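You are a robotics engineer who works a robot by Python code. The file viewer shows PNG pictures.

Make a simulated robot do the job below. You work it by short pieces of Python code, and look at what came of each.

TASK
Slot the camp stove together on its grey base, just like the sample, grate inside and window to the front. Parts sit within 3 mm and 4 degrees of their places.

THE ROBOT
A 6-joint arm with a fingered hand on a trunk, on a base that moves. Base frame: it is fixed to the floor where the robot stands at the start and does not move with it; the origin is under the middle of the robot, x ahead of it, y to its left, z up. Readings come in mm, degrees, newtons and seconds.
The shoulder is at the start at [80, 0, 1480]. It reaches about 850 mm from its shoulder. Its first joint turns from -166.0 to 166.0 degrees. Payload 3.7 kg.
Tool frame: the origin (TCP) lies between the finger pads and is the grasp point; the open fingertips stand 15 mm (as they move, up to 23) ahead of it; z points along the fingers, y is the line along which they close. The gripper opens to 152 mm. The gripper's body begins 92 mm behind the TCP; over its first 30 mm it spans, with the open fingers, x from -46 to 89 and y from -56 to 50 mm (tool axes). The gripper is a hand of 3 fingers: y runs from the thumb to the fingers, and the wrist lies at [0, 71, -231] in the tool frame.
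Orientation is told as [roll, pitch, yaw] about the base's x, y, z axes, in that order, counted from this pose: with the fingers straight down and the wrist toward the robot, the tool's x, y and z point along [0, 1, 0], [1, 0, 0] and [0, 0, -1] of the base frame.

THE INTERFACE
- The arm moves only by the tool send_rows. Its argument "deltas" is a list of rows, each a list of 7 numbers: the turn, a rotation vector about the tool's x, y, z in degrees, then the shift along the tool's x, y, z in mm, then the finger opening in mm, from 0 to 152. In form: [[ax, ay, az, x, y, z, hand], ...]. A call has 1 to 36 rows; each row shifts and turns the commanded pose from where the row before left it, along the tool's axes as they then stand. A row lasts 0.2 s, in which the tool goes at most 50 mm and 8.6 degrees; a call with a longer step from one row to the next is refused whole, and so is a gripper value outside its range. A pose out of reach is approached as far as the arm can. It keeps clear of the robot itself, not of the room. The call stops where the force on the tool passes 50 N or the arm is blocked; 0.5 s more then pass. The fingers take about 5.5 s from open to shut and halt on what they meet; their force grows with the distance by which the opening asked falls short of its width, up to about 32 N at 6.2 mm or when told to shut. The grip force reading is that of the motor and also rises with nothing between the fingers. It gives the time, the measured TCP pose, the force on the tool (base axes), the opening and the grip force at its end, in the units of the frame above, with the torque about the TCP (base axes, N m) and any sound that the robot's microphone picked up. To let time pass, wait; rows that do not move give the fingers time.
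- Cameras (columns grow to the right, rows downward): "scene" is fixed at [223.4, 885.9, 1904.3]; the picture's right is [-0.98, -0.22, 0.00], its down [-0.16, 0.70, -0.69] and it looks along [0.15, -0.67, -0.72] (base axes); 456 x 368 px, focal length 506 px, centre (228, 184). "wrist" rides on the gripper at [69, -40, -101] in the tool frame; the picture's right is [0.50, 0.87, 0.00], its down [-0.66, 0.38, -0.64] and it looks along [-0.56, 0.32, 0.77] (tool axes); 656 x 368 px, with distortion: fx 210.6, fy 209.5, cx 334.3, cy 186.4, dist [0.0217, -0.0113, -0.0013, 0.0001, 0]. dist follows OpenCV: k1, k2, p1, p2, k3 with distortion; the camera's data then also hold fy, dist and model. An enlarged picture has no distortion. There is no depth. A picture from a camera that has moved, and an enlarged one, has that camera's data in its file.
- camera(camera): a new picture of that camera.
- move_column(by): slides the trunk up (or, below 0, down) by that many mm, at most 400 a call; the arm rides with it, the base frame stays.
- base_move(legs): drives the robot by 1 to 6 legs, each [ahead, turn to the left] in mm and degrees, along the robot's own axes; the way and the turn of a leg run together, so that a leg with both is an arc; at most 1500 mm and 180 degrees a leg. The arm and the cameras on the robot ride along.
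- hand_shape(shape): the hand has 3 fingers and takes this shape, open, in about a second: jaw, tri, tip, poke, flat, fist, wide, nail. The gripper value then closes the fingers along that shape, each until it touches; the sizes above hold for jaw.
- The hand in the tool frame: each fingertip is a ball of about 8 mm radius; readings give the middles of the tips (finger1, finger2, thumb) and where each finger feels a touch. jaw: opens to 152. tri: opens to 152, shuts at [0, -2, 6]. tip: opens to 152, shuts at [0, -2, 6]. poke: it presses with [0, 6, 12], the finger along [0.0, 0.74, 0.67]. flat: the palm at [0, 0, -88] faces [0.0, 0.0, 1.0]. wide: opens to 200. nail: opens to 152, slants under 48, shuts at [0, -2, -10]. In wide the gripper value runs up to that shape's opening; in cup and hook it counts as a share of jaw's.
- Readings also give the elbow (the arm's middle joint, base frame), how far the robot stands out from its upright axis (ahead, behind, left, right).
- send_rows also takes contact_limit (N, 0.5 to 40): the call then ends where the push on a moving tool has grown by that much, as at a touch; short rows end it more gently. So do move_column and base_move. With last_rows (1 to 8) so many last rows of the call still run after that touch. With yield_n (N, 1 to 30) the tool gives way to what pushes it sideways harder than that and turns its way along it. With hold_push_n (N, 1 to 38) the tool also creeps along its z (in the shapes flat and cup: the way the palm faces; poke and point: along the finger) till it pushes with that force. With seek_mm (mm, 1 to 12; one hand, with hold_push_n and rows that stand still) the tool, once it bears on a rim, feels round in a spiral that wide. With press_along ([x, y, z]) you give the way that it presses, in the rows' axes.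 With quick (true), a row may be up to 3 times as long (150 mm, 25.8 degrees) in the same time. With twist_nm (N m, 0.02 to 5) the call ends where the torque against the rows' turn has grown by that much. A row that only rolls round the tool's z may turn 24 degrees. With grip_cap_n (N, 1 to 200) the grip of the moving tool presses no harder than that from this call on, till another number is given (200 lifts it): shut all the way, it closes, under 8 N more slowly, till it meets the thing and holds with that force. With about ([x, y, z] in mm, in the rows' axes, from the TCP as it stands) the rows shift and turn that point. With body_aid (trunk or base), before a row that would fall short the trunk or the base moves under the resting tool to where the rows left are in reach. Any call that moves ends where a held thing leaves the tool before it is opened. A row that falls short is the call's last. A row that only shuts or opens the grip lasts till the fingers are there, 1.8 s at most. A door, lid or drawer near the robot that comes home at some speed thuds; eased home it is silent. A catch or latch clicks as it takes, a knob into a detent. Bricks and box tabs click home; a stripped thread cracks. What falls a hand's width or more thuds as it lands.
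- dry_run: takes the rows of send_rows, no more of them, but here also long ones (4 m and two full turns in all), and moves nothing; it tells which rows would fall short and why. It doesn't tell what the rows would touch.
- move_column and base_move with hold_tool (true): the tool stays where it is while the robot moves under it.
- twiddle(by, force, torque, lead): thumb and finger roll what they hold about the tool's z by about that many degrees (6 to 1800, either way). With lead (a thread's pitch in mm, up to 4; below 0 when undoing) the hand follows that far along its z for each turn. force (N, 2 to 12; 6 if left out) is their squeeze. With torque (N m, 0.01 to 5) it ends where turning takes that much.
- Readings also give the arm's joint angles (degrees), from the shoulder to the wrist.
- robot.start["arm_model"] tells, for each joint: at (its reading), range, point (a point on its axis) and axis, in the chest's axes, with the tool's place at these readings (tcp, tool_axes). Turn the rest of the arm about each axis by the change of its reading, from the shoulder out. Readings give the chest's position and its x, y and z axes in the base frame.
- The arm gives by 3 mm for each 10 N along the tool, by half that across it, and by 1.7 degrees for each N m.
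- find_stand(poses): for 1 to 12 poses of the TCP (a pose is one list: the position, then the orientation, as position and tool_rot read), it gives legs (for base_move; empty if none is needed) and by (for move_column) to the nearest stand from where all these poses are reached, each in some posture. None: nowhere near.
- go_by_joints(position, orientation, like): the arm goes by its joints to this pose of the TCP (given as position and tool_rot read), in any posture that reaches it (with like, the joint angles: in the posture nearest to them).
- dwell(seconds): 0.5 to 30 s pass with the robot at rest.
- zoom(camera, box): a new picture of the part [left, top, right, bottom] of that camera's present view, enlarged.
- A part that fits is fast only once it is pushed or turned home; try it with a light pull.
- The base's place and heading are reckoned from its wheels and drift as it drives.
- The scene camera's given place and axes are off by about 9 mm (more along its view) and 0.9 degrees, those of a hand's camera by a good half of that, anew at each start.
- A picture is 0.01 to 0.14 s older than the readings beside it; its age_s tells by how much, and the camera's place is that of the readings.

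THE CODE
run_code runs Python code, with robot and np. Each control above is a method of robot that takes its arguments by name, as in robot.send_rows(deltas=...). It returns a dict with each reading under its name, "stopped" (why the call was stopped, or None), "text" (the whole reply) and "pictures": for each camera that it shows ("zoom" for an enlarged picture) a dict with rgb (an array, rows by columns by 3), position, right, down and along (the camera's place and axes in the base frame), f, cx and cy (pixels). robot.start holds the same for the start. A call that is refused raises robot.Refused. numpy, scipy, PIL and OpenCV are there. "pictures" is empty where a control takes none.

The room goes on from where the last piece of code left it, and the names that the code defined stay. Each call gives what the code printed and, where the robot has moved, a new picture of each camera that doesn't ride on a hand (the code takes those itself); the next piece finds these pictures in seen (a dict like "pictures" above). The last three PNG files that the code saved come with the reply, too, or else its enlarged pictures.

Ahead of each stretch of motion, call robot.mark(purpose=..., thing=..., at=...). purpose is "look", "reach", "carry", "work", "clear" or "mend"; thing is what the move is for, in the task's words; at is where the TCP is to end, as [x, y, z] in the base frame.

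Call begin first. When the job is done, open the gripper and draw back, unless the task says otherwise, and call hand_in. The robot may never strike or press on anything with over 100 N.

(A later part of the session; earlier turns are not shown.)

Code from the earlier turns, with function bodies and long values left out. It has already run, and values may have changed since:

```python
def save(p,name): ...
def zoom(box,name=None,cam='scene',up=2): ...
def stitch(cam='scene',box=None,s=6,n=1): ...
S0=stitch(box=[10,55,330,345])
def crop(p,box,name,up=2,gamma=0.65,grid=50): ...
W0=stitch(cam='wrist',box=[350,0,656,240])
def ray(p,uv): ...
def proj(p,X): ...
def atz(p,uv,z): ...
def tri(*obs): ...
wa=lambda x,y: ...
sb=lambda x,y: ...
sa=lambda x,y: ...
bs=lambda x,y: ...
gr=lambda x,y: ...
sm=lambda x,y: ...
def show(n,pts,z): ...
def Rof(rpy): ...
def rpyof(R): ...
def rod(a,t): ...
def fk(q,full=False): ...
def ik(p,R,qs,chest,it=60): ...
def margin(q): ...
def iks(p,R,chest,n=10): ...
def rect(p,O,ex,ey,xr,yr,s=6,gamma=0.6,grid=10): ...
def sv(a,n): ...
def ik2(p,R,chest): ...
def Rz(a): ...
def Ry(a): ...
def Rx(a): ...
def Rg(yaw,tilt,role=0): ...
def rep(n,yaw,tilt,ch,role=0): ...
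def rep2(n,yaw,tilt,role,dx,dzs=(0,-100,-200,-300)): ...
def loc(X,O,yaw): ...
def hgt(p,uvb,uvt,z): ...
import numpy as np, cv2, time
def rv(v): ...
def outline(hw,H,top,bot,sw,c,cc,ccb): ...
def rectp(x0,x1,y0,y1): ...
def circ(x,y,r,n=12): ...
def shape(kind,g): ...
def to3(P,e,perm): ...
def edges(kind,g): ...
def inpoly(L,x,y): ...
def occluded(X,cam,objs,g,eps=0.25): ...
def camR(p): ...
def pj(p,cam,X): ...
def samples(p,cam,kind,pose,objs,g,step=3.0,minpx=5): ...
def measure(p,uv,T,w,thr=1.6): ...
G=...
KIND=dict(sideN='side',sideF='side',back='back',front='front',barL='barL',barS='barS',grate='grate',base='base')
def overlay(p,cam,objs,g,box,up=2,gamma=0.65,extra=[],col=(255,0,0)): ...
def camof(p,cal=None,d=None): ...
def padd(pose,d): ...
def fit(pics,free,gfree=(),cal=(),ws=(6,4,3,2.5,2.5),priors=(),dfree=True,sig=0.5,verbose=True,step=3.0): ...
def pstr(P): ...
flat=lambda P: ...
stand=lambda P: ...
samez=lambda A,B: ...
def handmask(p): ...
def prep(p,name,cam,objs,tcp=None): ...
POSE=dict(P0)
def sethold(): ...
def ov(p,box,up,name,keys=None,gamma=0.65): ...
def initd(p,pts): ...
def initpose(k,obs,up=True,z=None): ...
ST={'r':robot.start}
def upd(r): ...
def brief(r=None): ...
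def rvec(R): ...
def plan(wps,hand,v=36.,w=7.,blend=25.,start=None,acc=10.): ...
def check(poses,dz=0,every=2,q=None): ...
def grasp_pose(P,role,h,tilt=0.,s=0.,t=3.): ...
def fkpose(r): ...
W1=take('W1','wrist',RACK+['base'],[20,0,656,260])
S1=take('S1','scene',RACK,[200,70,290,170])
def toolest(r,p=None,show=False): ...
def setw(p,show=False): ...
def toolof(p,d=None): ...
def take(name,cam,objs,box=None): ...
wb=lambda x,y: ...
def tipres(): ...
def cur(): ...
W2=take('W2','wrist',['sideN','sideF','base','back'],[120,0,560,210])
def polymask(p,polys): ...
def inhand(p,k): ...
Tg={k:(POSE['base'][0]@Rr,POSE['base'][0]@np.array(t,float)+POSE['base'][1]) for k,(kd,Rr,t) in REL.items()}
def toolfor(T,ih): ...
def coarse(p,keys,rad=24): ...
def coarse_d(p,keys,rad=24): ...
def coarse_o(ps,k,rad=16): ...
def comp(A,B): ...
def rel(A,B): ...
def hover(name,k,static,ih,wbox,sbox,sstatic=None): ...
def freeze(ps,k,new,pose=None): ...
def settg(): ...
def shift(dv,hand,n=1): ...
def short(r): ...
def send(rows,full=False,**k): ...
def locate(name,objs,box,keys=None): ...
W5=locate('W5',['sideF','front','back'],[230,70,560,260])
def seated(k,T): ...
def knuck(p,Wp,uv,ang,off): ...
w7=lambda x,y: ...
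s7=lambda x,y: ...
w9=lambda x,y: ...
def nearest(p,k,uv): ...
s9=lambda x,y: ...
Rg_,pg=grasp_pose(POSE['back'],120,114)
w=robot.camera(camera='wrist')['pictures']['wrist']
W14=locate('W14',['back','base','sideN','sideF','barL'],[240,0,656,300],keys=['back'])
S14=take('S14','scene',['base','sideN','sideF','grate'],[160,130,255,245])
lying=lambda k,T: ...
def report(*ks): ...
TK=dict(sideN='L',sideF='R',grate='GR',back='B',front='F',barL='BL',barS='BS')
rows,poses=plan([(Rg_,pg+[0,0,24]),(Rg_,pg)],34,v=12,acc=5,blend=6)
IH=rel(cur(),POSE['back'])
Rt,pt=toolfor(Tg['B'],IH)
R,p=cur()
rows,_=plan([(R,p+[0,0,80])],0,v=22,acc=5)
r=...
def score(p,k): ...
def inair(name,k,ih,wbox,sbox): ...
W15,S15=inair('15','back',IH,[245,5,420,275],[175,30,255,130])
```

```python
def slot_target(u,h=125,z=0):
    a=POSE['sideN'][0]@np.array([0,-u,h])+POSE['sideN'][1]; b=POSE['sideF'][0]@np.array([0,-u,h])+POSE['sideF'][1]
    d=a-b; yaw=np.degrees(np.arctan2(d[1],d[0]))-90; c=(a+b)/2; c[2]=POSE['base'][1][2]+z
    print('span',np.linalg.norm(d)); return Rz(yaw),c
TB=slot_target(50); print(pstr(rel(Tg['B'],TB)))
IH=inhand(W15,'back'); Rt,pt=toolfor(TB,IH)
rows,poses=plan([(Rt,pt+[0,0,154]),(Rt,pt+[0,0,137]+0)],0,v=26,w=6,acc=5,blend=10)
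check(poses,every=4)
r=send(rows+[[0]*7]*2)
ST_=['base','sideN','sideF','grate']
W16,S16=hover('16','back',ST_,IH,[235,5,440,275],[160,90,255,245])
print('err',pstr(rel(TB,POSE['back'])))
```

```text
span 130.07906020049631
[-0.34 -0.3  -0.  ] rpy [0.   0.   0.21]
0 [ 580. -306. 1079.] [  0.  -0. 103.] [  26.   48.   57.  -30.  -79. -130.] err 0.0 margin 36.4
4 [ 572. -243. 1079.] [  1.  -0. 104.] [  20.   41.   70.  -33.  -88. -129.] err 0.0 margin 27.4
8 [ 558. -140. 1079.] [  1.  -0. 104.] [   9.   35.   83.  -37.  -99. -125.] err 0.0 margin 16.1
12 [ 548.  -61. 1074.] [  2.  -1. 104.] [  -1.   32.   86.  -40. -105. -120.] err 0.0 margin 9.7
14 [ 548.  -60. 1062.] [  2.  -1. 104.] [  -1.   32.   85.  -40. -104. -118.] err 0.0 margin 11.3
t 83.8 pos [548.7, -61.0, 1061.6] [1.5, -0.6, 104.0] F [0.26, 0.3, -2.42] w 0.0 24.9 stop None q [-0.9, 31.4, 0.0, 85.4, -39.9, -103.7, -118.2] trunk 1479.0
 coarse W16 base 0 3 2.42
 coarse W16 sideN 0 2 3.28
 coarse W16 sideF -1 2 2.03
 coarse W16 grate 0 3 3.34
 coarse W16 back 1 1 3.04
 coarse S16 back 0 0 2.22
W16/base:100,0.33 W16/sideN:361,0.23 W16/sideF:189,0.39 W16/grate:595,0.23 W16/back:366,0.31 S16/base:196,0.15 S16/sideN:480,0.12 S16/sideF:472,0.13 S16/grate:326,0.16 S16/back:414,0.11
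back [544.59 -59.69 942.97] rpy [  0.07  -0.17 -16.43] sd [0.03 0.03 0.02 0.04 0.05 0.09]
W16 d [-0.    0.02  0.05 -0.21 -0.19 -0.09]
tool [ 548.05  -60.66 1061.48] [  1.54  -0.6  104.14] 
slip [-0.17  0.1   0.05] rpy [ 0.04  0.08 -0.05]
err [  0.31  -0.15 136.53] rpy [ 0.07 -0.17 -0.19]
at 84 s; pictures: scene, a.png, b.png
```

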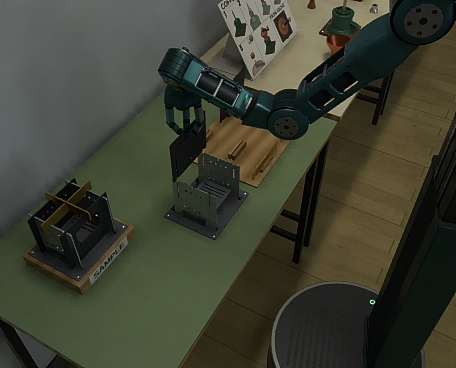

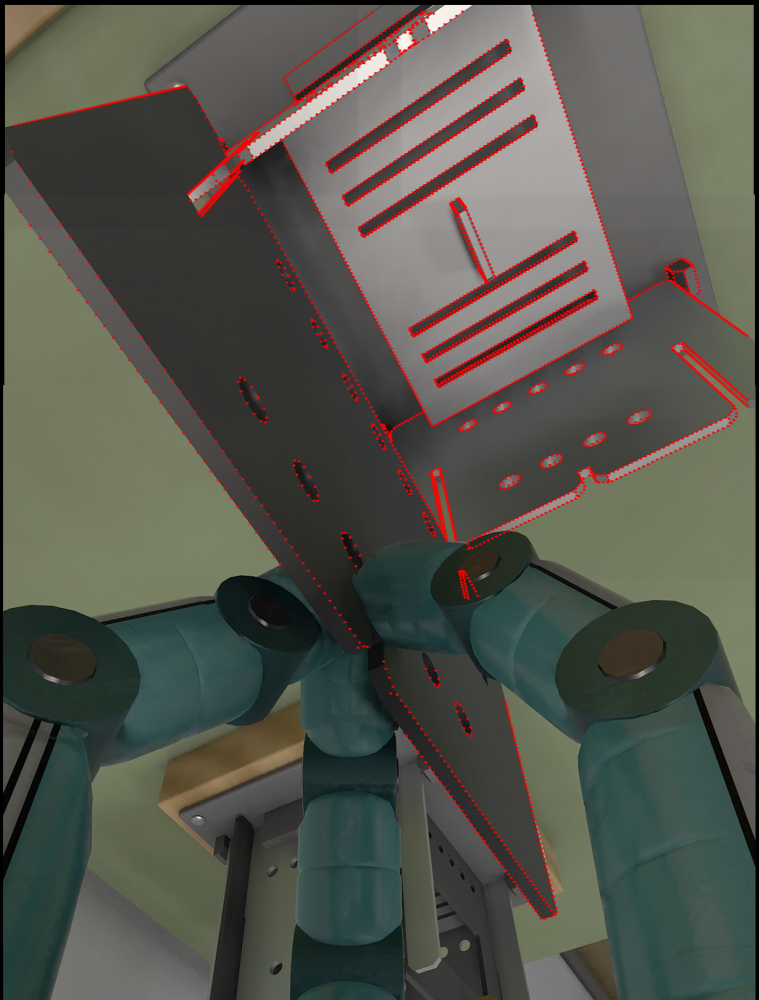

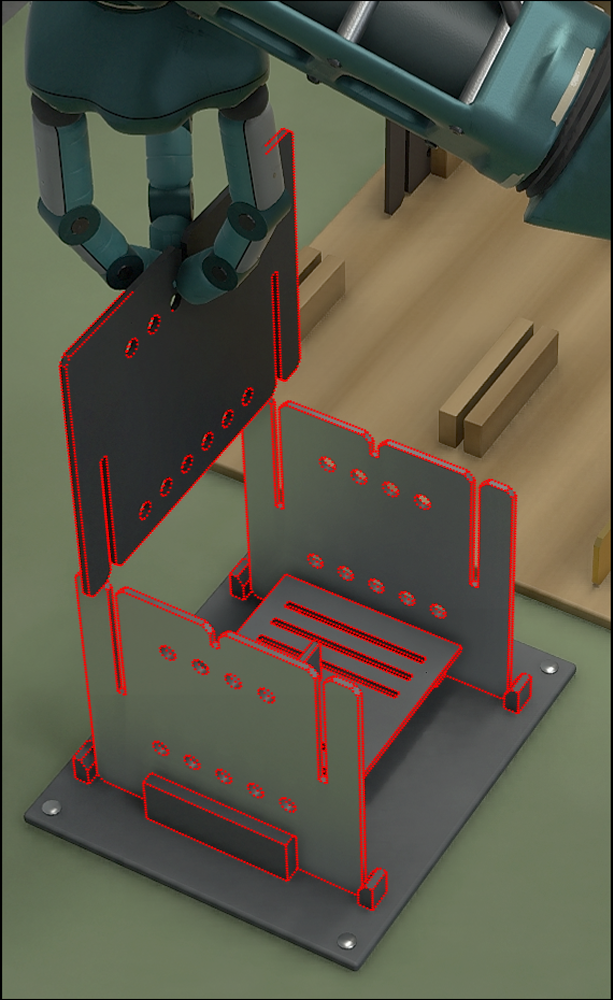

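```python
IH=inhand(W16,'back'); Rt,pt=toolfor(TB,IH)
rows,poses=plan([(Rt,pt+[0,0,132]),(Rt,pt+[0,0,70])],0,v=4.5,w=1.0,acc=2.5,blend=1)
r=send(rows+[[0]*7]*2,contact_limit=5)
W17,S17=hover('17','back',ST_,IH,[235,5,440,275],[160,100,255,245])
fit([W17,S17],['sideN','sideF','back'],priors=seated('sideN',Tg['L'])+seated('sideF',Tg['R']),verbose=0); report('sideN','sideF')
print('err',pstr(rel(TB,POSE['back'])))
```

```text
t 87.8 pos [547.0, -59.1, 995.9] [1.6, -0.5, 104.5] F [-0.06, -0.56, -2.45] w 0.0 25.3 stop None q [-1.1, 28.5, 0.0, 76.0, -38.6, -94.0, -110.6] trunk 1479.0
 coarse W17 base 1 0 3.04
 coarse W17 sideN 1 0 3.42
 coarse W17 sideF 3 1 1.85
 coarse W17 grate 1 1 3.17
 coarse W17 back -1 -1 3.13
 coarse S17 back 0 0 1.96
W17/base:90,0.30 W17/sideN:174,0.25 W17/sideF:142,0.47 W17/grate:588,0.24 W17/back:313,0.24 S17/base:196,0.15 S17/sideN:440,0.17 S17/sideF:412,0.14 S17/grate:326,0.15 S17/back:287,0.11
back [543.84 -58.57 877.47] rpy [ -0.05  -0.23 -15.91] sd [0.04 0.03 0.03 0.04 0.05 0.1 ]
W17 d [ 0.08 -0.02  0.08  0.04 -0.39  0.1 ]
tool [547.27 -59.26 995.95] [  1.56  -0.63 104.66] 
slip [ 0.17 -0.27  0.01] rpy [-0.13 -0.09  0.01]
   sideN [ 0.04  0.61 -0.02] rpy [ 0.    0.06 -0.37]
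   sideF [-0.3   0.1  -0.01] rpy [-0.01  0.04 -0.11]
err [-0.74  0.73 71.09] rpy [-0.07 -0.23  0.33]
at 88 s; pictures: scene, a.png, b.png
```

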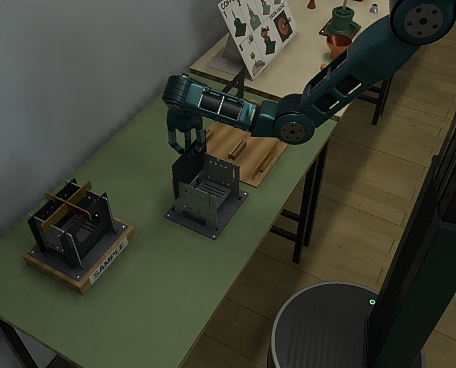

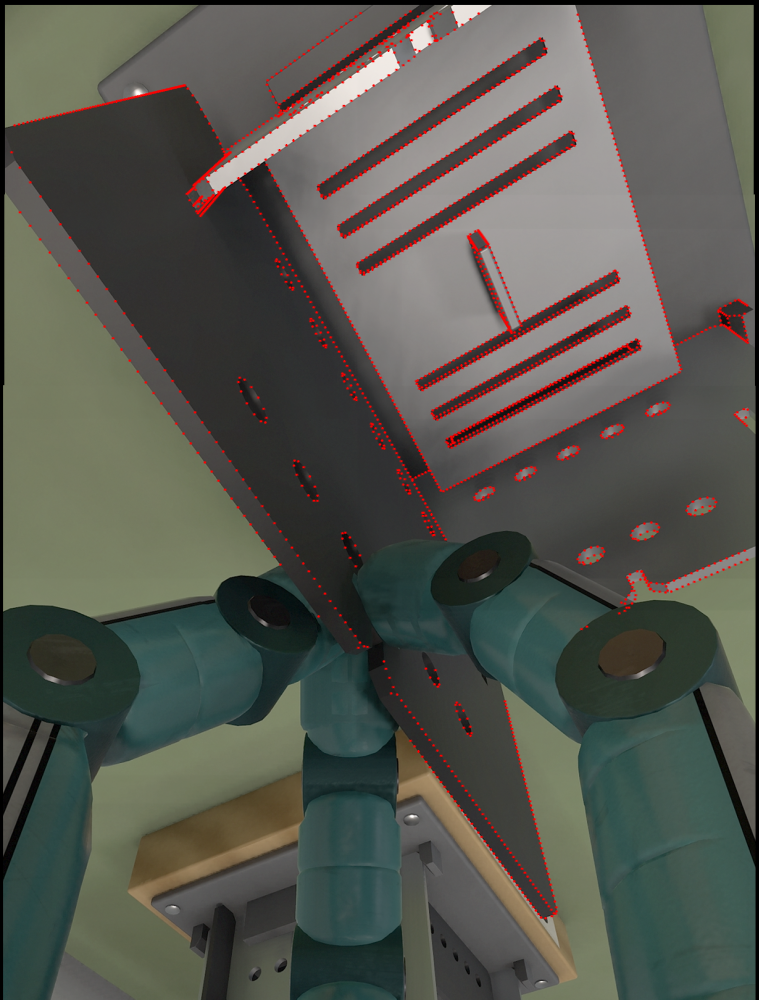

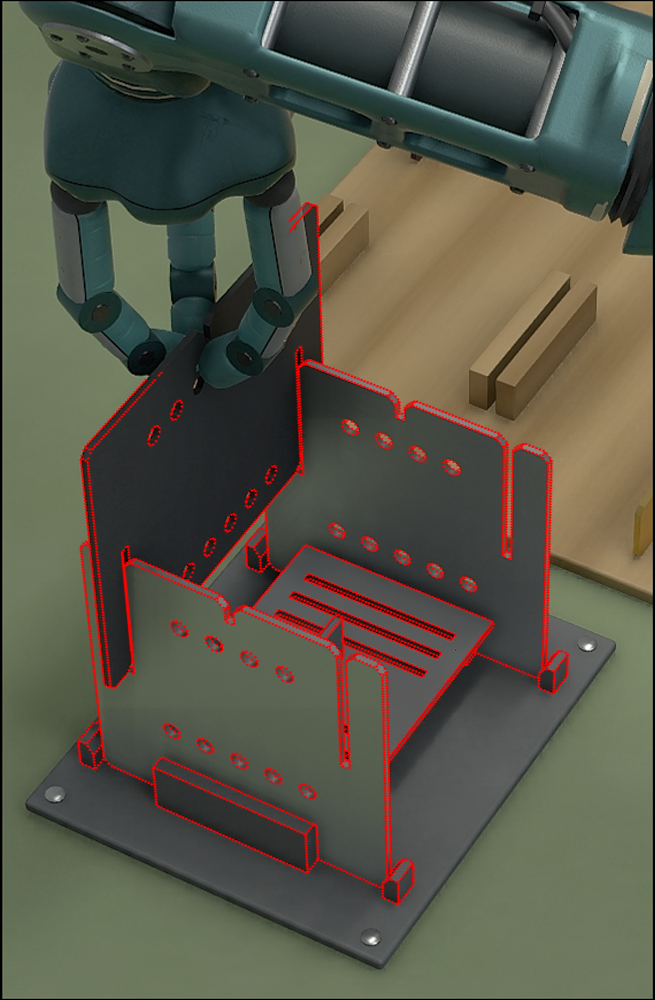

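```python
IH=inhand(W17,'back'); Rt,pt=toolfor(padd(TB,np.array([0,-0.05,0.05,0.1,0.2,0])),IH)
rows,poses=plan([(Rt,pt+[0,0,67]),(Rt,pt+[0,0,-0.8])],0,v=4,w=1.0,acc=2,blend=1)
r=send(rows+[[0]*7]*3,contact_limit=6)
W18,S18=hover('18','back',ST_,IH,[235,5,480,275],[160,120,255,245])
fit([W18,S18],['sideN','sideF','back','grate'],priors=seated('sideN',Tg['L'])+seated('sideF',Tg['R'])+lying('grate',Tg['GR']),verbose=0); report('sideN','sideF','grate','back')
```

```text
t 92.6 pos [547.4, -61.8, 924.8] [2.0, -0.5, 104.0] F [-0.22, 0.4, -1.46] w 0.0 25.5 stop None q [-0.9, 29.5, 0.0, 58.8, -39.1, -81.8, -100.5] trunk 1479.0
 coarse W18 base 1 -1 3.93
 coarse W18 sideN 1 -2 3.03
 coarse W18 sideF 3 -2 3.17
 coarse W18 grate 0 -1 3.33
 coarse W18 back 2 3 2.99
 coarse S18 back -1 1 1.58
W18/base:46,0.49 W18/sideN:184,0.37 W18/sideF:149,0.31 W18/grate:547,0.31 W18/back:209,0.19 S18/base:175,0.16 S18/sideN:448,0.20 S18/sideF:381,0.15 S18/grate:326,0.15 S18/back:129,0.13
back [543.83 -59.98 806.51] rpy [ -0.01   0.08 -16.41] sd [0.04 0.04 0.03 0.07 0.05 0.11]
W18 d [-0.    0.02  0.    0.2  -0.05  0.24]
tool [547.82 -60.95 924.98] [  2.04  -0.57 104.14] 
slip [ 0.18  0.7  -0.  ] rpy [ 0.33 -0.08  0.02]
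   sideN [ 0.05  0.6  -0.01] rpy [-0.   -0.03 -0.39]
   sideF [-0.18  0.1  -0.  ] rpy [ 0.   -0.01 -0.13]
   grate [ 0.35  0.33 -0.01] rpy [-0.01 -0.01 -0.06]
   back [-0.63 -0.89 -0.04] rpy [0.02 0.07 0.04]
at 93 s; pictures: scene, a.png, b.png
```

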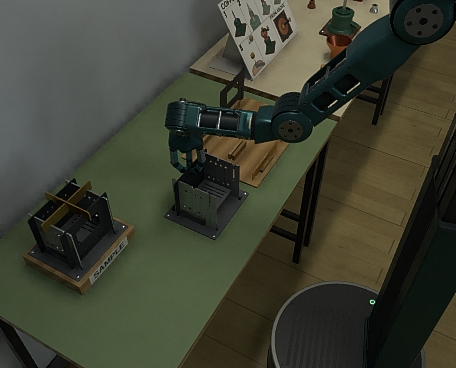

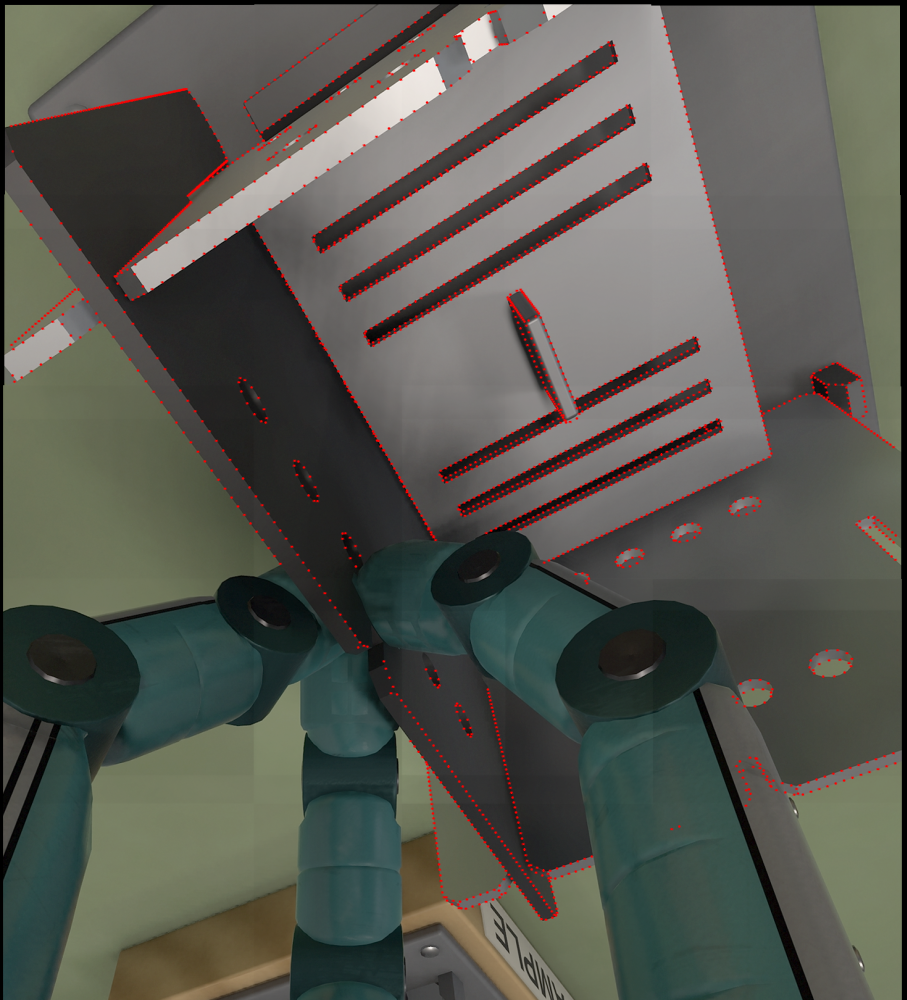

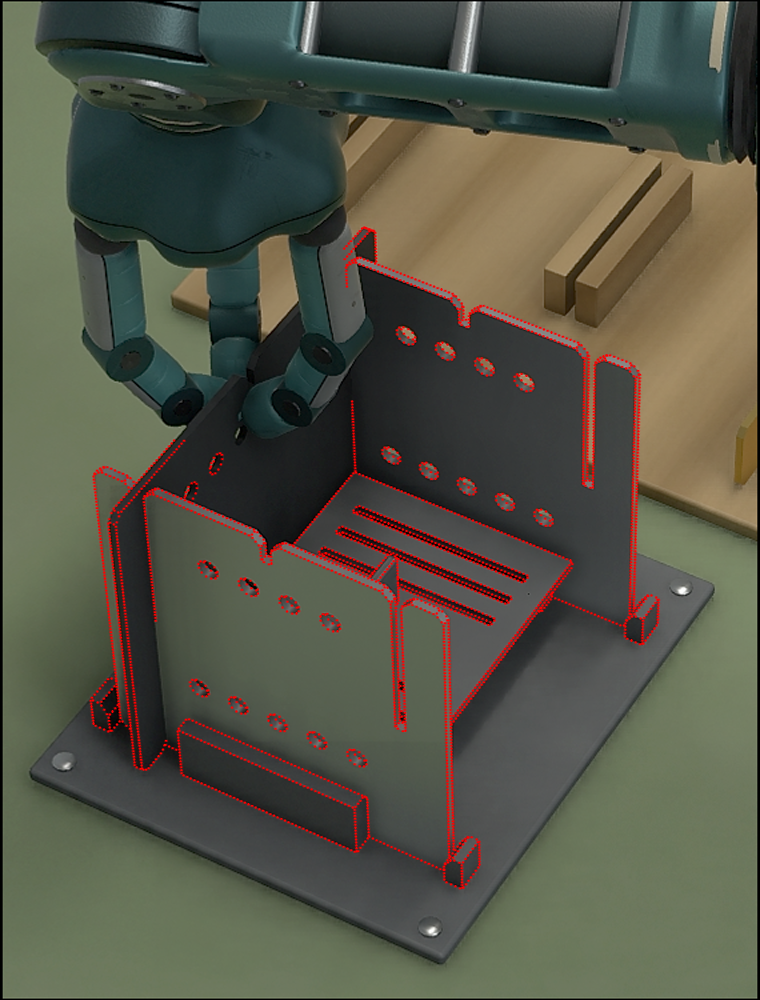

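```python
TF=slot_target(-50)
ch=np.array(ST['r']['chest position']); qn=np.array(ST['r']['joint angles'])
for tilt in (8,12,16,20,25,30):
    Rg_,pg=grasp_pose((Rz(-16.46),POSE['front'][1]+POSE['front'][0][:,2]*110-[0,0,110]),120,110,tilt)
    Rp,pp=grasp_pose(padd(TF,np.array([0,1.7,0.8,0,0,0])),120,110,tilt)
    s=f'tilt {tilt} {Rg_[:,2]} '
    for dz in (-160,-200,-240):
        q,e=ik(pg,Rg_,[45,55,0,45,-25,-70,-140],ch+[0,0,dz]); s+=f'| dz {dz} el {q[3]:.0f} e {e:.1f} '
    for h in (137,150):
        q,e=ik(pp+[0,0,h],Rp,qn,ch); s+=f'| h{h} q5 {q[5]:.1f} '
    q,e=ik(pp,Rp,qn,ch); s+=f'| down el {q[3]:.0f} e {e:.1f}'
    print(s)
```

```text
span 130.43158701135653
tilt 8 [-0.04 -0.13 -0.99] | dz -160 el 17 e 2.3 | dz -200 el 32 e 0.0 | dz -240 el 40 e 0.0 | h137 q5 -112.7 | h150 q5 -114.2 | down el 81 e 0.0
tilt 12 [-0.06 -0.2  -0.98] | dz -160 el 22 e 0.0 | dz -200 el 37 e 0.0 | dz -240 el 44 e 0.0 | h137 q5 -112.3 | h150 q5 -113.8 | down el 78 e 0.0
tilt 16 [-0.08 -0.26 -0.96] | dz -160 el 28 e 0.0 | dz -200 el 40 e 0.0 | dz -240 el 47 e 0.0 | h137 q5 -112.0 | h150 q5 -113.3 | down el 74 e 0.0
tilt 20 [-0.1  -0.33 -0.94] | dz -160 el 31 e 0.0 | dz -200 el 42 e 0.0 | dz -240 el 49 e 0.0 | h137 q5 -111.7 | h150 q5 -112.8 | down el 69 e 0.0
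tilt 25 [-0.12 -0.41 -0.91] | dz -160 el 32 e 0.0 | dz -200 el 44 e 0.0 | dz -240 el 51 e 0.0 | h137 q5 -111.4 | h150 q5 -112.3 | down el 63 e 0.0
tilt 30 [-0.14 -0.48 -0.87] | dz -160 el 32 e 0.0 | dz -200 el 44 e 0.0 | dz -240 el 52 e 0.0 | h137 q5 -111.2 | h150 q5 -111.9 | down el 55 e 0.0
at 93 s; pictures: none, as the robot has not moved
```

```python
robot.mark(purpose='work',thing='back plate',at=(cur()[1]-[0,0,1.0]).round(1).tolist())
r=send(shift([0,0,-1.2],0,1)+[[0]*7]*2,contact_limit=5)
R,p=cur()
robot.mark(purpose='clear',thing='back plate',at=(p+[0,0,55]).round(1).tolist())
r=send([[0,0,0,0,0,0,40]])
PF=(Rz(-16.46),POSE['front'][1]+POSE['front'][0][:,2]*110-[0,0,110])
Rg_,pg=grasp_pose(PF,120,110.5,18)
Rm=grasp_pose(PF,120,110.5,9)[0]
rows,poses=plan([(R,p+[0,0,58]),(Rm,np.array([538,-255,982.]))],40,v=36,w=7,acc=9,blend=20)
q=check(poses,every=3); check(poses[-1:],-190,q=q)
robot.mark(purpose='reach',thing='front plate with the window',at=pg.round(1).tolist())
r=send(rows)
r=upd(robot.move_column(by=-190,hold_tool=True)); short(r)
rows,poses=plan([(Rg_,pg+[0,0,58]),(Rg_,pg+[0,0,42])],40,v=36,w=7,acc=9,blend=12)
q=check(poses,every=3); check([(Rg_,pg)],q=q)
r=send(rows)
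w=robot.camera(camera='wrist')['pictures']['wrist']
crop(w,[0,0,656,368],'a',1.6,gamma=0.8)
```

```text
t 93.4 pos [547.0, -61.7, 924.5] [2.0, -0.5, 104.0] F [0.9, 1.39, 1.4] w 0.0 24.9 stop None q [-0.9, 29.4, 0.0, 58.8, -39.1, -81.7, -100.4] trunk 1479.1
t 95.2 pos [546.9, -61.6, 924.5] [2.1, -0.6, 104.2] F [0.39, 0.21, 0.31] w 39.9 0.0 stop None q [-0.9, 29.5, 0.0, 58.7, -39.1, -81.8, -100.4] trunk 1479.0
0 [547. -61. 930.] [  2.  -1. 104.] [  -1.   29.   60.  -39.  -83. -101.] err 0.0 margin 32.2
3 [546. -83. 983.] [  2.   0. 104.] [   1.   29.   72.  -39.  -90. -110.] err 0.0 margin 24.7
6 [ 541. -182.  982.] [  4.   5. 104.] [  11.   30.   69.  -41.  -82. -117.] err 0.0 margin 33.4
9 [ 538. -249.  982.] [  4.   8. 104.] [  18.   32.   64.  -43.  -74. -119.] err 0.0 margin 40.7
10 [ 538. -255.  982.] [  5.   8. 104.] [  19.   33.   63.  -43.  -74. -119.] err 0.0 margin 41.3
0 [ 538. -255.  982.] [  5.   8. 104.] [  19.   42.   88.  -42. -100. -143.] err 0.0 margin 15.5
t 97.9 pos [539.3, -255.0, 977.9] [4.5, 7.4, 103.9] F [-0.9, 0.3, 0.4] w 39.9 0.2 stop None q [18.8, 32.6, 0.0, 62.4, -43.0, -73.3, -119.5] trunk 1479.0
t 101.2 pos [537.5, -254.6, 979.8] [4.3, 7.6, 103.9] F [-0.6, 0.4, 0.9] w 39.9 0.0 stop None q [18.8, 41.8, 0.0, 88.3, -41.5, -99.5, -142.7] trunk 1288.1
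0 [ 537. -260.  980.] [  4.   8. 104.] [  19.   42.   88.  -41.  -99. -143.] err 0.0 margin 16.1
3 [ 534. -326.  981.] [  6.  10. 104.] [  26.   45.   81.  -40.  -91. -145.] err 0.0 margin 23.8
6 [ 528. -424.  982.] [  8.  13. 104.] [  34.   52.   65.  -39.  -78. -145.] err 0.0 margin 26.6
9 [ 525. -484.  972.] [  9.  16. 105.] [  38.   58.   48.  -41.  -66. -142.] err 0.0 margin 30.3
10 [ 525. -484.  967.] [  9.  16. 105.] [  38.   58.   47.  -41.  -65. -141.] err 0.0 margin 31.1
0 [ 525. -484.  925.] [  9.  16. 105.] [  38.   57.   39.  -44.  -59. -135.] err 0.0 margin 37.0
t 103.7 pos [525.3, -486.7, 966.7] [9.3, 15.6, 104.9] F [-0.4, 0.2, 0.8] w 39.9 0.1 stop None q [38.1, 57.8, 0.0, 46.4, -41.0, -64.8, -140.9] trunk 1288.2
at 104 s; pictures: scene, a.png
```

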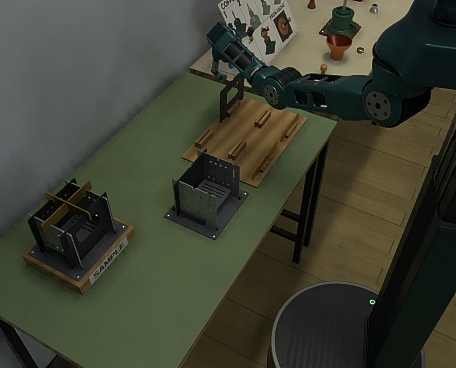

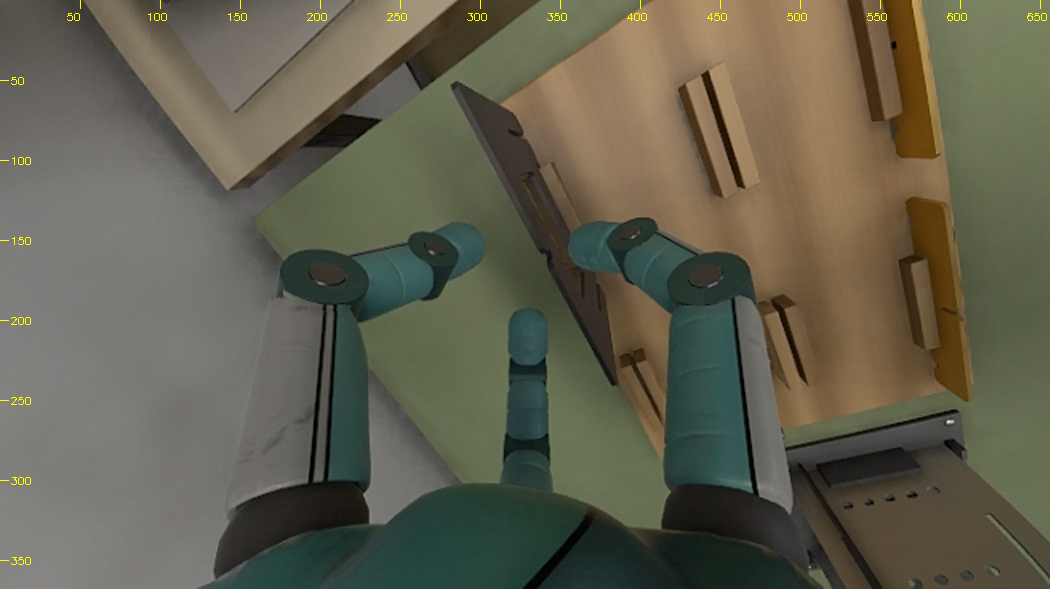

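```python
W19=locate('W19',['front','barL','barS','base','sideF'],[270,0,656,368],keys=['front','barL','barS'])
S19=take('S19','scene',['base','sideN','sideF','grate','back'],[160,130,255,245])
def seated2(k,T): return [([k],lambda P:np.r_[rel(T,P)[1][2]/0.05,rvec(rel(T,P)[0])[0]/0.03])]
SP=seated('sideN',Tg['L'])+seated('sideF',Tg['R'])+lying('grate',Tg['GR'])+seated2('back',Tg['B'])
fit([W19,S19],['sideN','sideF','grate','back'],priors=SP,verbose=0); report('sideN','sideF','grate','back')
assert np.linalg.norm((cur()[1]-pg)[:2])<6
rows,poses=plan([(Rg_,pg+[0,0,30]),(Rg_,pg)],34,v=12,acc=5,blend=6)
r=send(rows,contact_limit=6)
if not r['stopped']:
    r=send([[0,0,0,0,0,0,0]]*2,full=True)
zoom([200,0,480,280],'a',cam='wrist',up=2); zoom([200,30,270,130],'b')
```

```text
coarse W19 front -1 6 3.67
 coarse W19 barL -6 4 3.05
 coarse W19 barS -7 7 4.01
W19/front:428,0.19 W19/barL:178,0.23 W19/barS:81,0.37 W19/base:142,0.38 W19/sideF:302,0.29
W19 d [ 0.02  0.04  0.01 -0.7  -0.54  0.24]
tool [ 525.1  -485.72  966.63] [  9.36  15.48 104.92]
   sideN [ 0.06  0.85 -0.  ] rpy [ 0.   -0.03 -0.39]
   sideF [-0.2   0.09 -0.05] rpy [ 0.   -0.03 -0.09]
   grate [0.25 0.32 0.  ] rpy [-0.   -0.01  0.03]
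   back [-0.82 -0.86  0.  ] rpy [ 0.   -0.14  0.32]
t 106.0 pos [525.4, -483.1, 923.7] [9.2, 15.6, 104.9] F [-0.3, -0.1, 0.2] w 32.8 0.1 stop None q [37.9, 56.7, 0.0, 39.5, -44.0, -58.9, -134.5] trunk 1288.2
t: 108.5
position: [525.7, -483.9, 923.8]
tool_rot: [9.3, 15.6, 104.9]
ft_force: [0.0, 0.0, 0.1]
mean force: [0.08, 0.17, 0.12]
ft_torque: [0.03, 0.06, -0.04]
gripper_width: 3.7
finger_force: 25.1
fingertips: [[9.5, 4.5, 5.8], [-3.8, 1.5, 5.1], [-0.5, -5.6, 3.7]]
touch: [[5.2, 2.5, 5.3], [-1.0, 2.6, 4.6], -]
joint angles: [37.8, 57.0, 0.0, 39.0, -44.2, -58.9, -134.3]
joints allow a turn about the tool's z of: [10.0, -20.0]
trunk travel left (down, up): [-649.0, 191.0]
robot x, y, heading: [2.5, -0.4, -0.1]
chest position: [0.1, 0.9, 1288.2]
at 108 s; pictures: scene, a.png, b.png
```

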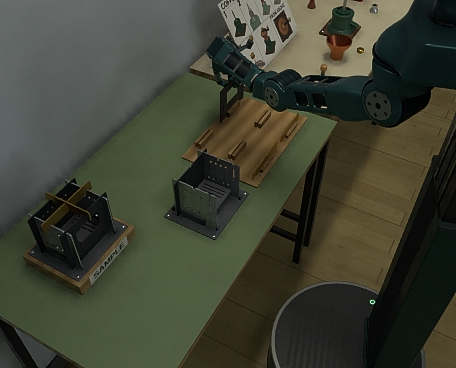

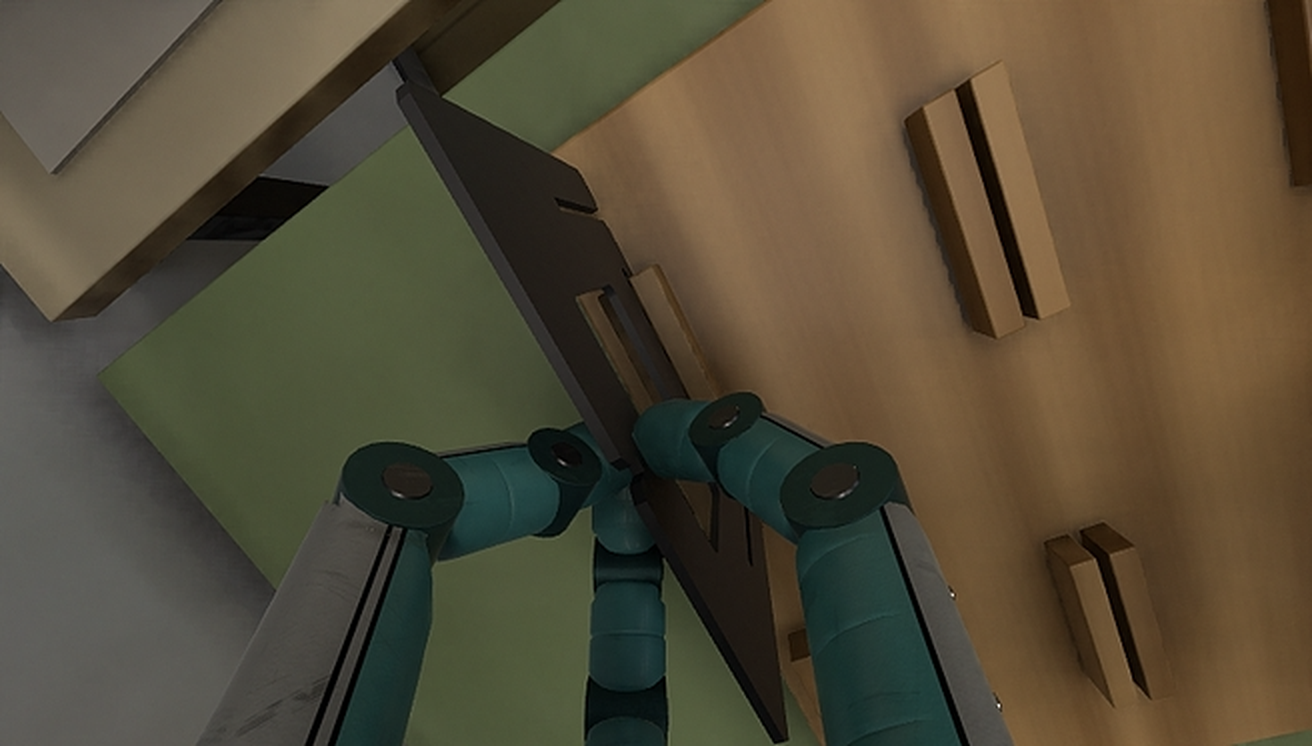

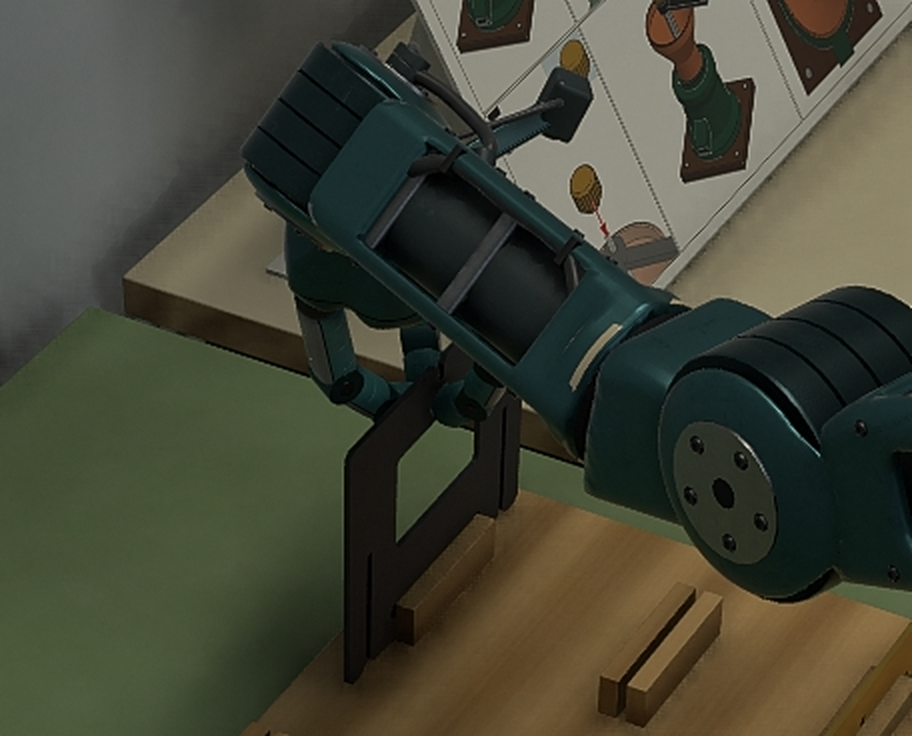

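```python
freeze([S0,W0,W1,S1,W5,W19],'front','front0')
IH=rel(cur(),POSE['front']); TF=slot_target(-50); Rt,pt=toolfor(TF,IH)
robot.mark(purpose='carry',thing='front plate with the window',at=pt.round(1).tolist())
r=upd(robot.move_column(by=190)); brief(r)
W20,S20=inair('20','front',IH,[260,5,420,275],[200,5,275,110])
IH=inhand(W20,'front'); Rt,pt=toolfor(TF,IH)
R,p=cur()
rows,poses=plan([(Rt,0.35*(pt+[0,0,152])+0.65*np.r_[p[:2],pt[2]+156]),(Rt,pt+[0,0,149]),(Rt,pt+[0,0,137])],0,v=28,w=6,acc=5,blend=[60,8])
check(poses,every=3)
```

```text
span 130.5250082660447
t: 111.5
position: [526.3, -484.2, 1114.0]
tool_rot: [9.2, 15.6, 104.9]
ft_force: [-0.1, 0.1, -1.3]
ft_torque: [0.0, 0.01, -0.03]
gripper_width: 4.3
finger_force: 25.2
fingertips: [[9.5, 4.5, 5.8], [-4.5, 3.5, 4.9], [-0.2, -6.1, 2.8]]
touch: [[5.3, 2.7, 4.6], -, -]
joint angles: [37.8, 56.9, 0.0, 39.2, -44.1, -58.9, -134.4]
trunk travel left (down, up): [-839.0, 1.0]
robot x, y, heading: [2.5, -0.4, -0.1]
chest position: [-0.1, -0.7, 1477.5]
score 0.9662650602409638 [ 532.55 -488.57 1000.15] rpy [ -0.68  -5.62 -13.89] slip [9.23 0.06 1.65] rpy [-0.69 -4.25  2.53]
0 [ 526. -480. 1113.] [  9.  15. 105.] [  38.   56.   41.  -44.  -60. -135.] err 0.0 margin 37.1
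3 [ 520. -443. 1104.] [ 10.  15. 105.] [  35.   50.   53.  -44.  -67. -137.] err 0.0 margin 34.5
6 [ 509. -371. 1086.] [ 13.  13. 104.] [  28.   41.   67.  -46.  -78. -138.] err 0.0 margin 33.7
9 [ 496. -293. 1075.] [ 14.  12. 104.] [  21.   33.   79.  -49.  -87. -137.] err 0.0 margin 27.7
12 [ 483. -215. 1073.] [ 14.  12. 104.] [  12.   27.   89.  -52.  -96. -135.] err 0.0 margin 18.6
15 [ 471. -136. 1071.] [ 14.  12. 104.] [   1.   24.   95.  -57. -105. -132.] err 0.0 margin 9.9
18 [ 458.  -62. 1070.] [ 14.  12. 104.] [  -9.   23.   96.  -60. -113. -127.] err 0.0 margin 1.9
19 [ 456.  -45. 1069.] [ 14.  12. 104.] [ -12.   23.   96.  -61. -115. -126.] err 0.0 margin 0.1
20 [ 454.  -32. 1068.] [ 14.  12. 104.] [ -13.   23.   96.  -61. -116. -125.] err 0.0 margin -1.1
21 [ 453.  -30. 1060.] [ 14.  12. 104.] [ -14.   22.   95.  -61. -116. -123.] err 0.0 margin -0.6
22 [ 453.  -30. 1057.] [ 14.  12. 104.] [ -14.   22.   94.  -60. -115. -123.] err 0.0 margin -0.3
at 112 s; pictures: scene, a.png, b.png
```

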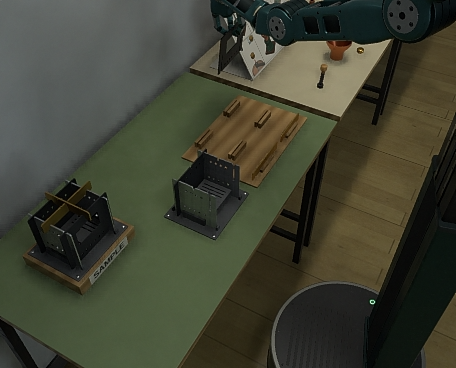

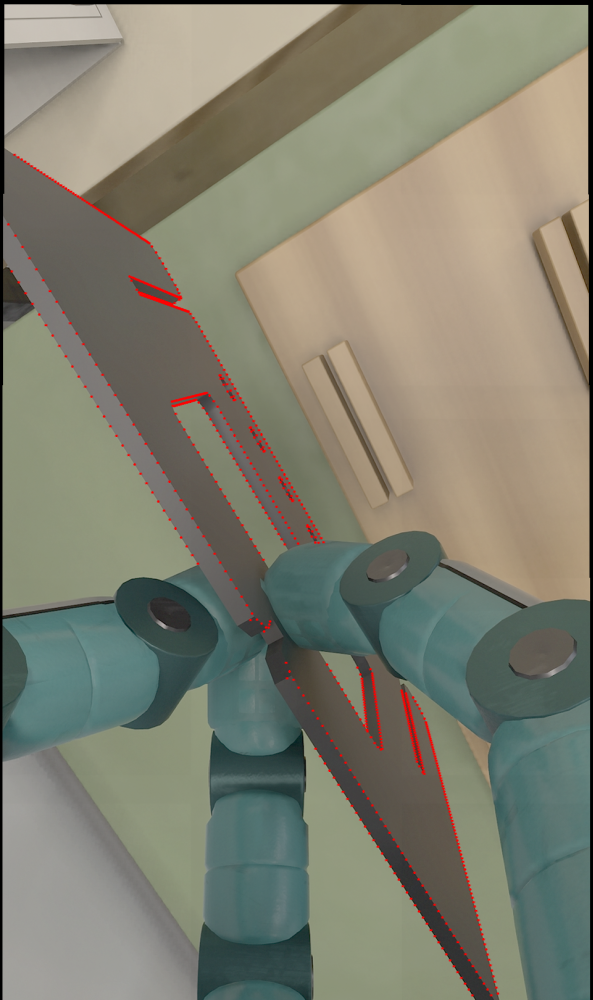

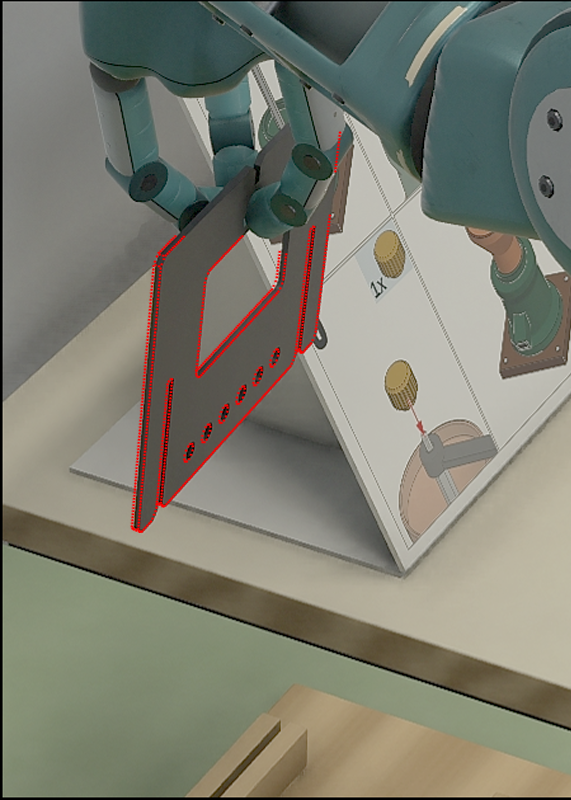

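```python
def above(T,h,ih,pitch=0,dx=0,dy=0): return toolfor(padd(T,np.array([0,pitch,0,dx,dy,h],float)),ih)
A=above(TF,150,IH,-3); B=above(TF,137,IH,-3)
rows,poses=plan([(A[0],0.35*A[1]+0.65*np.r_[p[:2],A[1][2]+8]),A,B],0,v=28,w=6,acc=5,blend=[60,8])
q=check(poses,every=4); check([above(TF,128,IH,-2),above(TF,118,IH,-1),above(TF,108,IH,0),above(TF,0,IH,0)],q=q,every=1)
d=robot.dry_run(deltas=rows)['text']; print(d)
if d.startswith('every row'):
    r=send(rows+[[0]*7]*2)
    ST_=['base','sideN','sideF','grate','back']
    W21,S21=hover('21','front',ST_,IH,[200,5,440,275],[160,100,260,245])
    print('err',pstr(rel(TF,POSE['front'])))
```

```text
0 [ 526. -480. 1113.] [  9.  15. 105.] [  38.   56.   41.  -44.  -60. -135.] err 0.0 margin 37.1
4 [ 516. -422. 1099.] [ 10.  15. 104.] [  33.   46.   60.  -44.  -70. -138.] err 0.0 margin 33.9
8 [ 498. -318. 1078.] [ 11.  14. 103.] [  24.   33.   79.  -47.  -84. -137.] err 0.0 margin 31.5
12 [ 480. -213. 1073.] [ 11.  14. 103.] [  11.   25.   93.  -53.  -96. -134.] err 0.0 margin 19.3
16 [ 461. -108. 1072.] [ 11.  14. 103.] [  -3.   21.  100.  -59. -107. -129.] err 0.0 margin 7.5
19 [ 450.  -42. 1070.] [ 11.  14. 103.] [ -13.   21.  100.  -62. -115. -125.] err 0.0 margin 0.3
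20 [ 448.  -30. 1068.] [ 11.  14. 103.] [ -15.   21.  100.  -62. -116. -123.] err 0.0 margin -0.8
21 [ 447.  -28. 1061.] [ 11.  14. 103.] [ -15.   20.   99.  -62. -115. -122.] err 0.0 margin -0.3
22 [ 447.  -28. 1057.] [ 11.  14. 103.] [ -15.   20.   98.  -62. -115. -121.] err 0.0 margin -0.0
0 [ 449.  -29. 1048.] [ 12.  13. 103.] [ -14.   20.   96.  -61. -114. -120.] err 0.0 margin 0.7
1 [ 451.  -29. 1038.] [ 13.  13. 104.] [ -14.   20.   93.  -59. -113. -119.] err 0.0 margin 1.6
2 [ 453.  -30. 1028.] [ 14.  12. 104.] [ -14.   21.   90.  -58. -112. -117.] err 0.0 margin 2.6
3 [453. -30. 920.] [ 14.  12. 104.] [-14.  20.  67. -53. -99. -97.] err 0.0 margin 15.9
every row is in reach
fingertips at the last pose, as now bent (base frame): [[438.0, -27.0, 1051.0], [452.0, -26.0, 1050.0], [449.0, -35.0, 1055.0]]
t 117.2 pos [448.1, -28.6, 1055.5] [11.1, 13.7, 103.0] F [0.11, -0.14, -2.14] w 4.3 24.9 stop None q [-14.7, 19.7, 0.0, 98.0, -61.6, -114.8, -120.7] trunk 1478.4
 coarse W21 base 1 3 2.56
 coarse W21 sideN 1 1 2.7
 coarse W21 sideF 1 3 2.76
 coarse W21 grate 0 3 3.96
 coarse W21 back 1 2 3.86
 coarse W21 front -2 -3 3.23
 coarse S21 front 0 0 2.03
W21/base:63,0.46 W21/sideN:75,0.15 W21/sideF:266,0.20 W21/grate:186,0.14 W21/back:162,0.21 W21/front:417,0.19 S21/base:166,0.17 S21/sideN:442,0.11 S21/sideF:280,0.15 S21/grate:253,0.17 S21/back:245,0.09 S21/front:340,0.10
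front [449.05 -32.57 943.08] rpy [ -0.57  -3.31 -16.24] sd [0.05 0.03 0.02 0.04 0.07 0.13]
W21 d [-0.02  0.03  0.04 -0.33 -0.48  0.42]
tool [ 447.82  -28.81 1056.87] [ 11.09  13.74 103.07] 
slip [ 0.2  -1.04 -0.02] rpy [-0.58 -0.09  0.02]
err [  1.13  -1.58 136.64] rpy [-0.57 -3.31 -0.12]
at 117 s; pictures: scene, a.png, b.png
```

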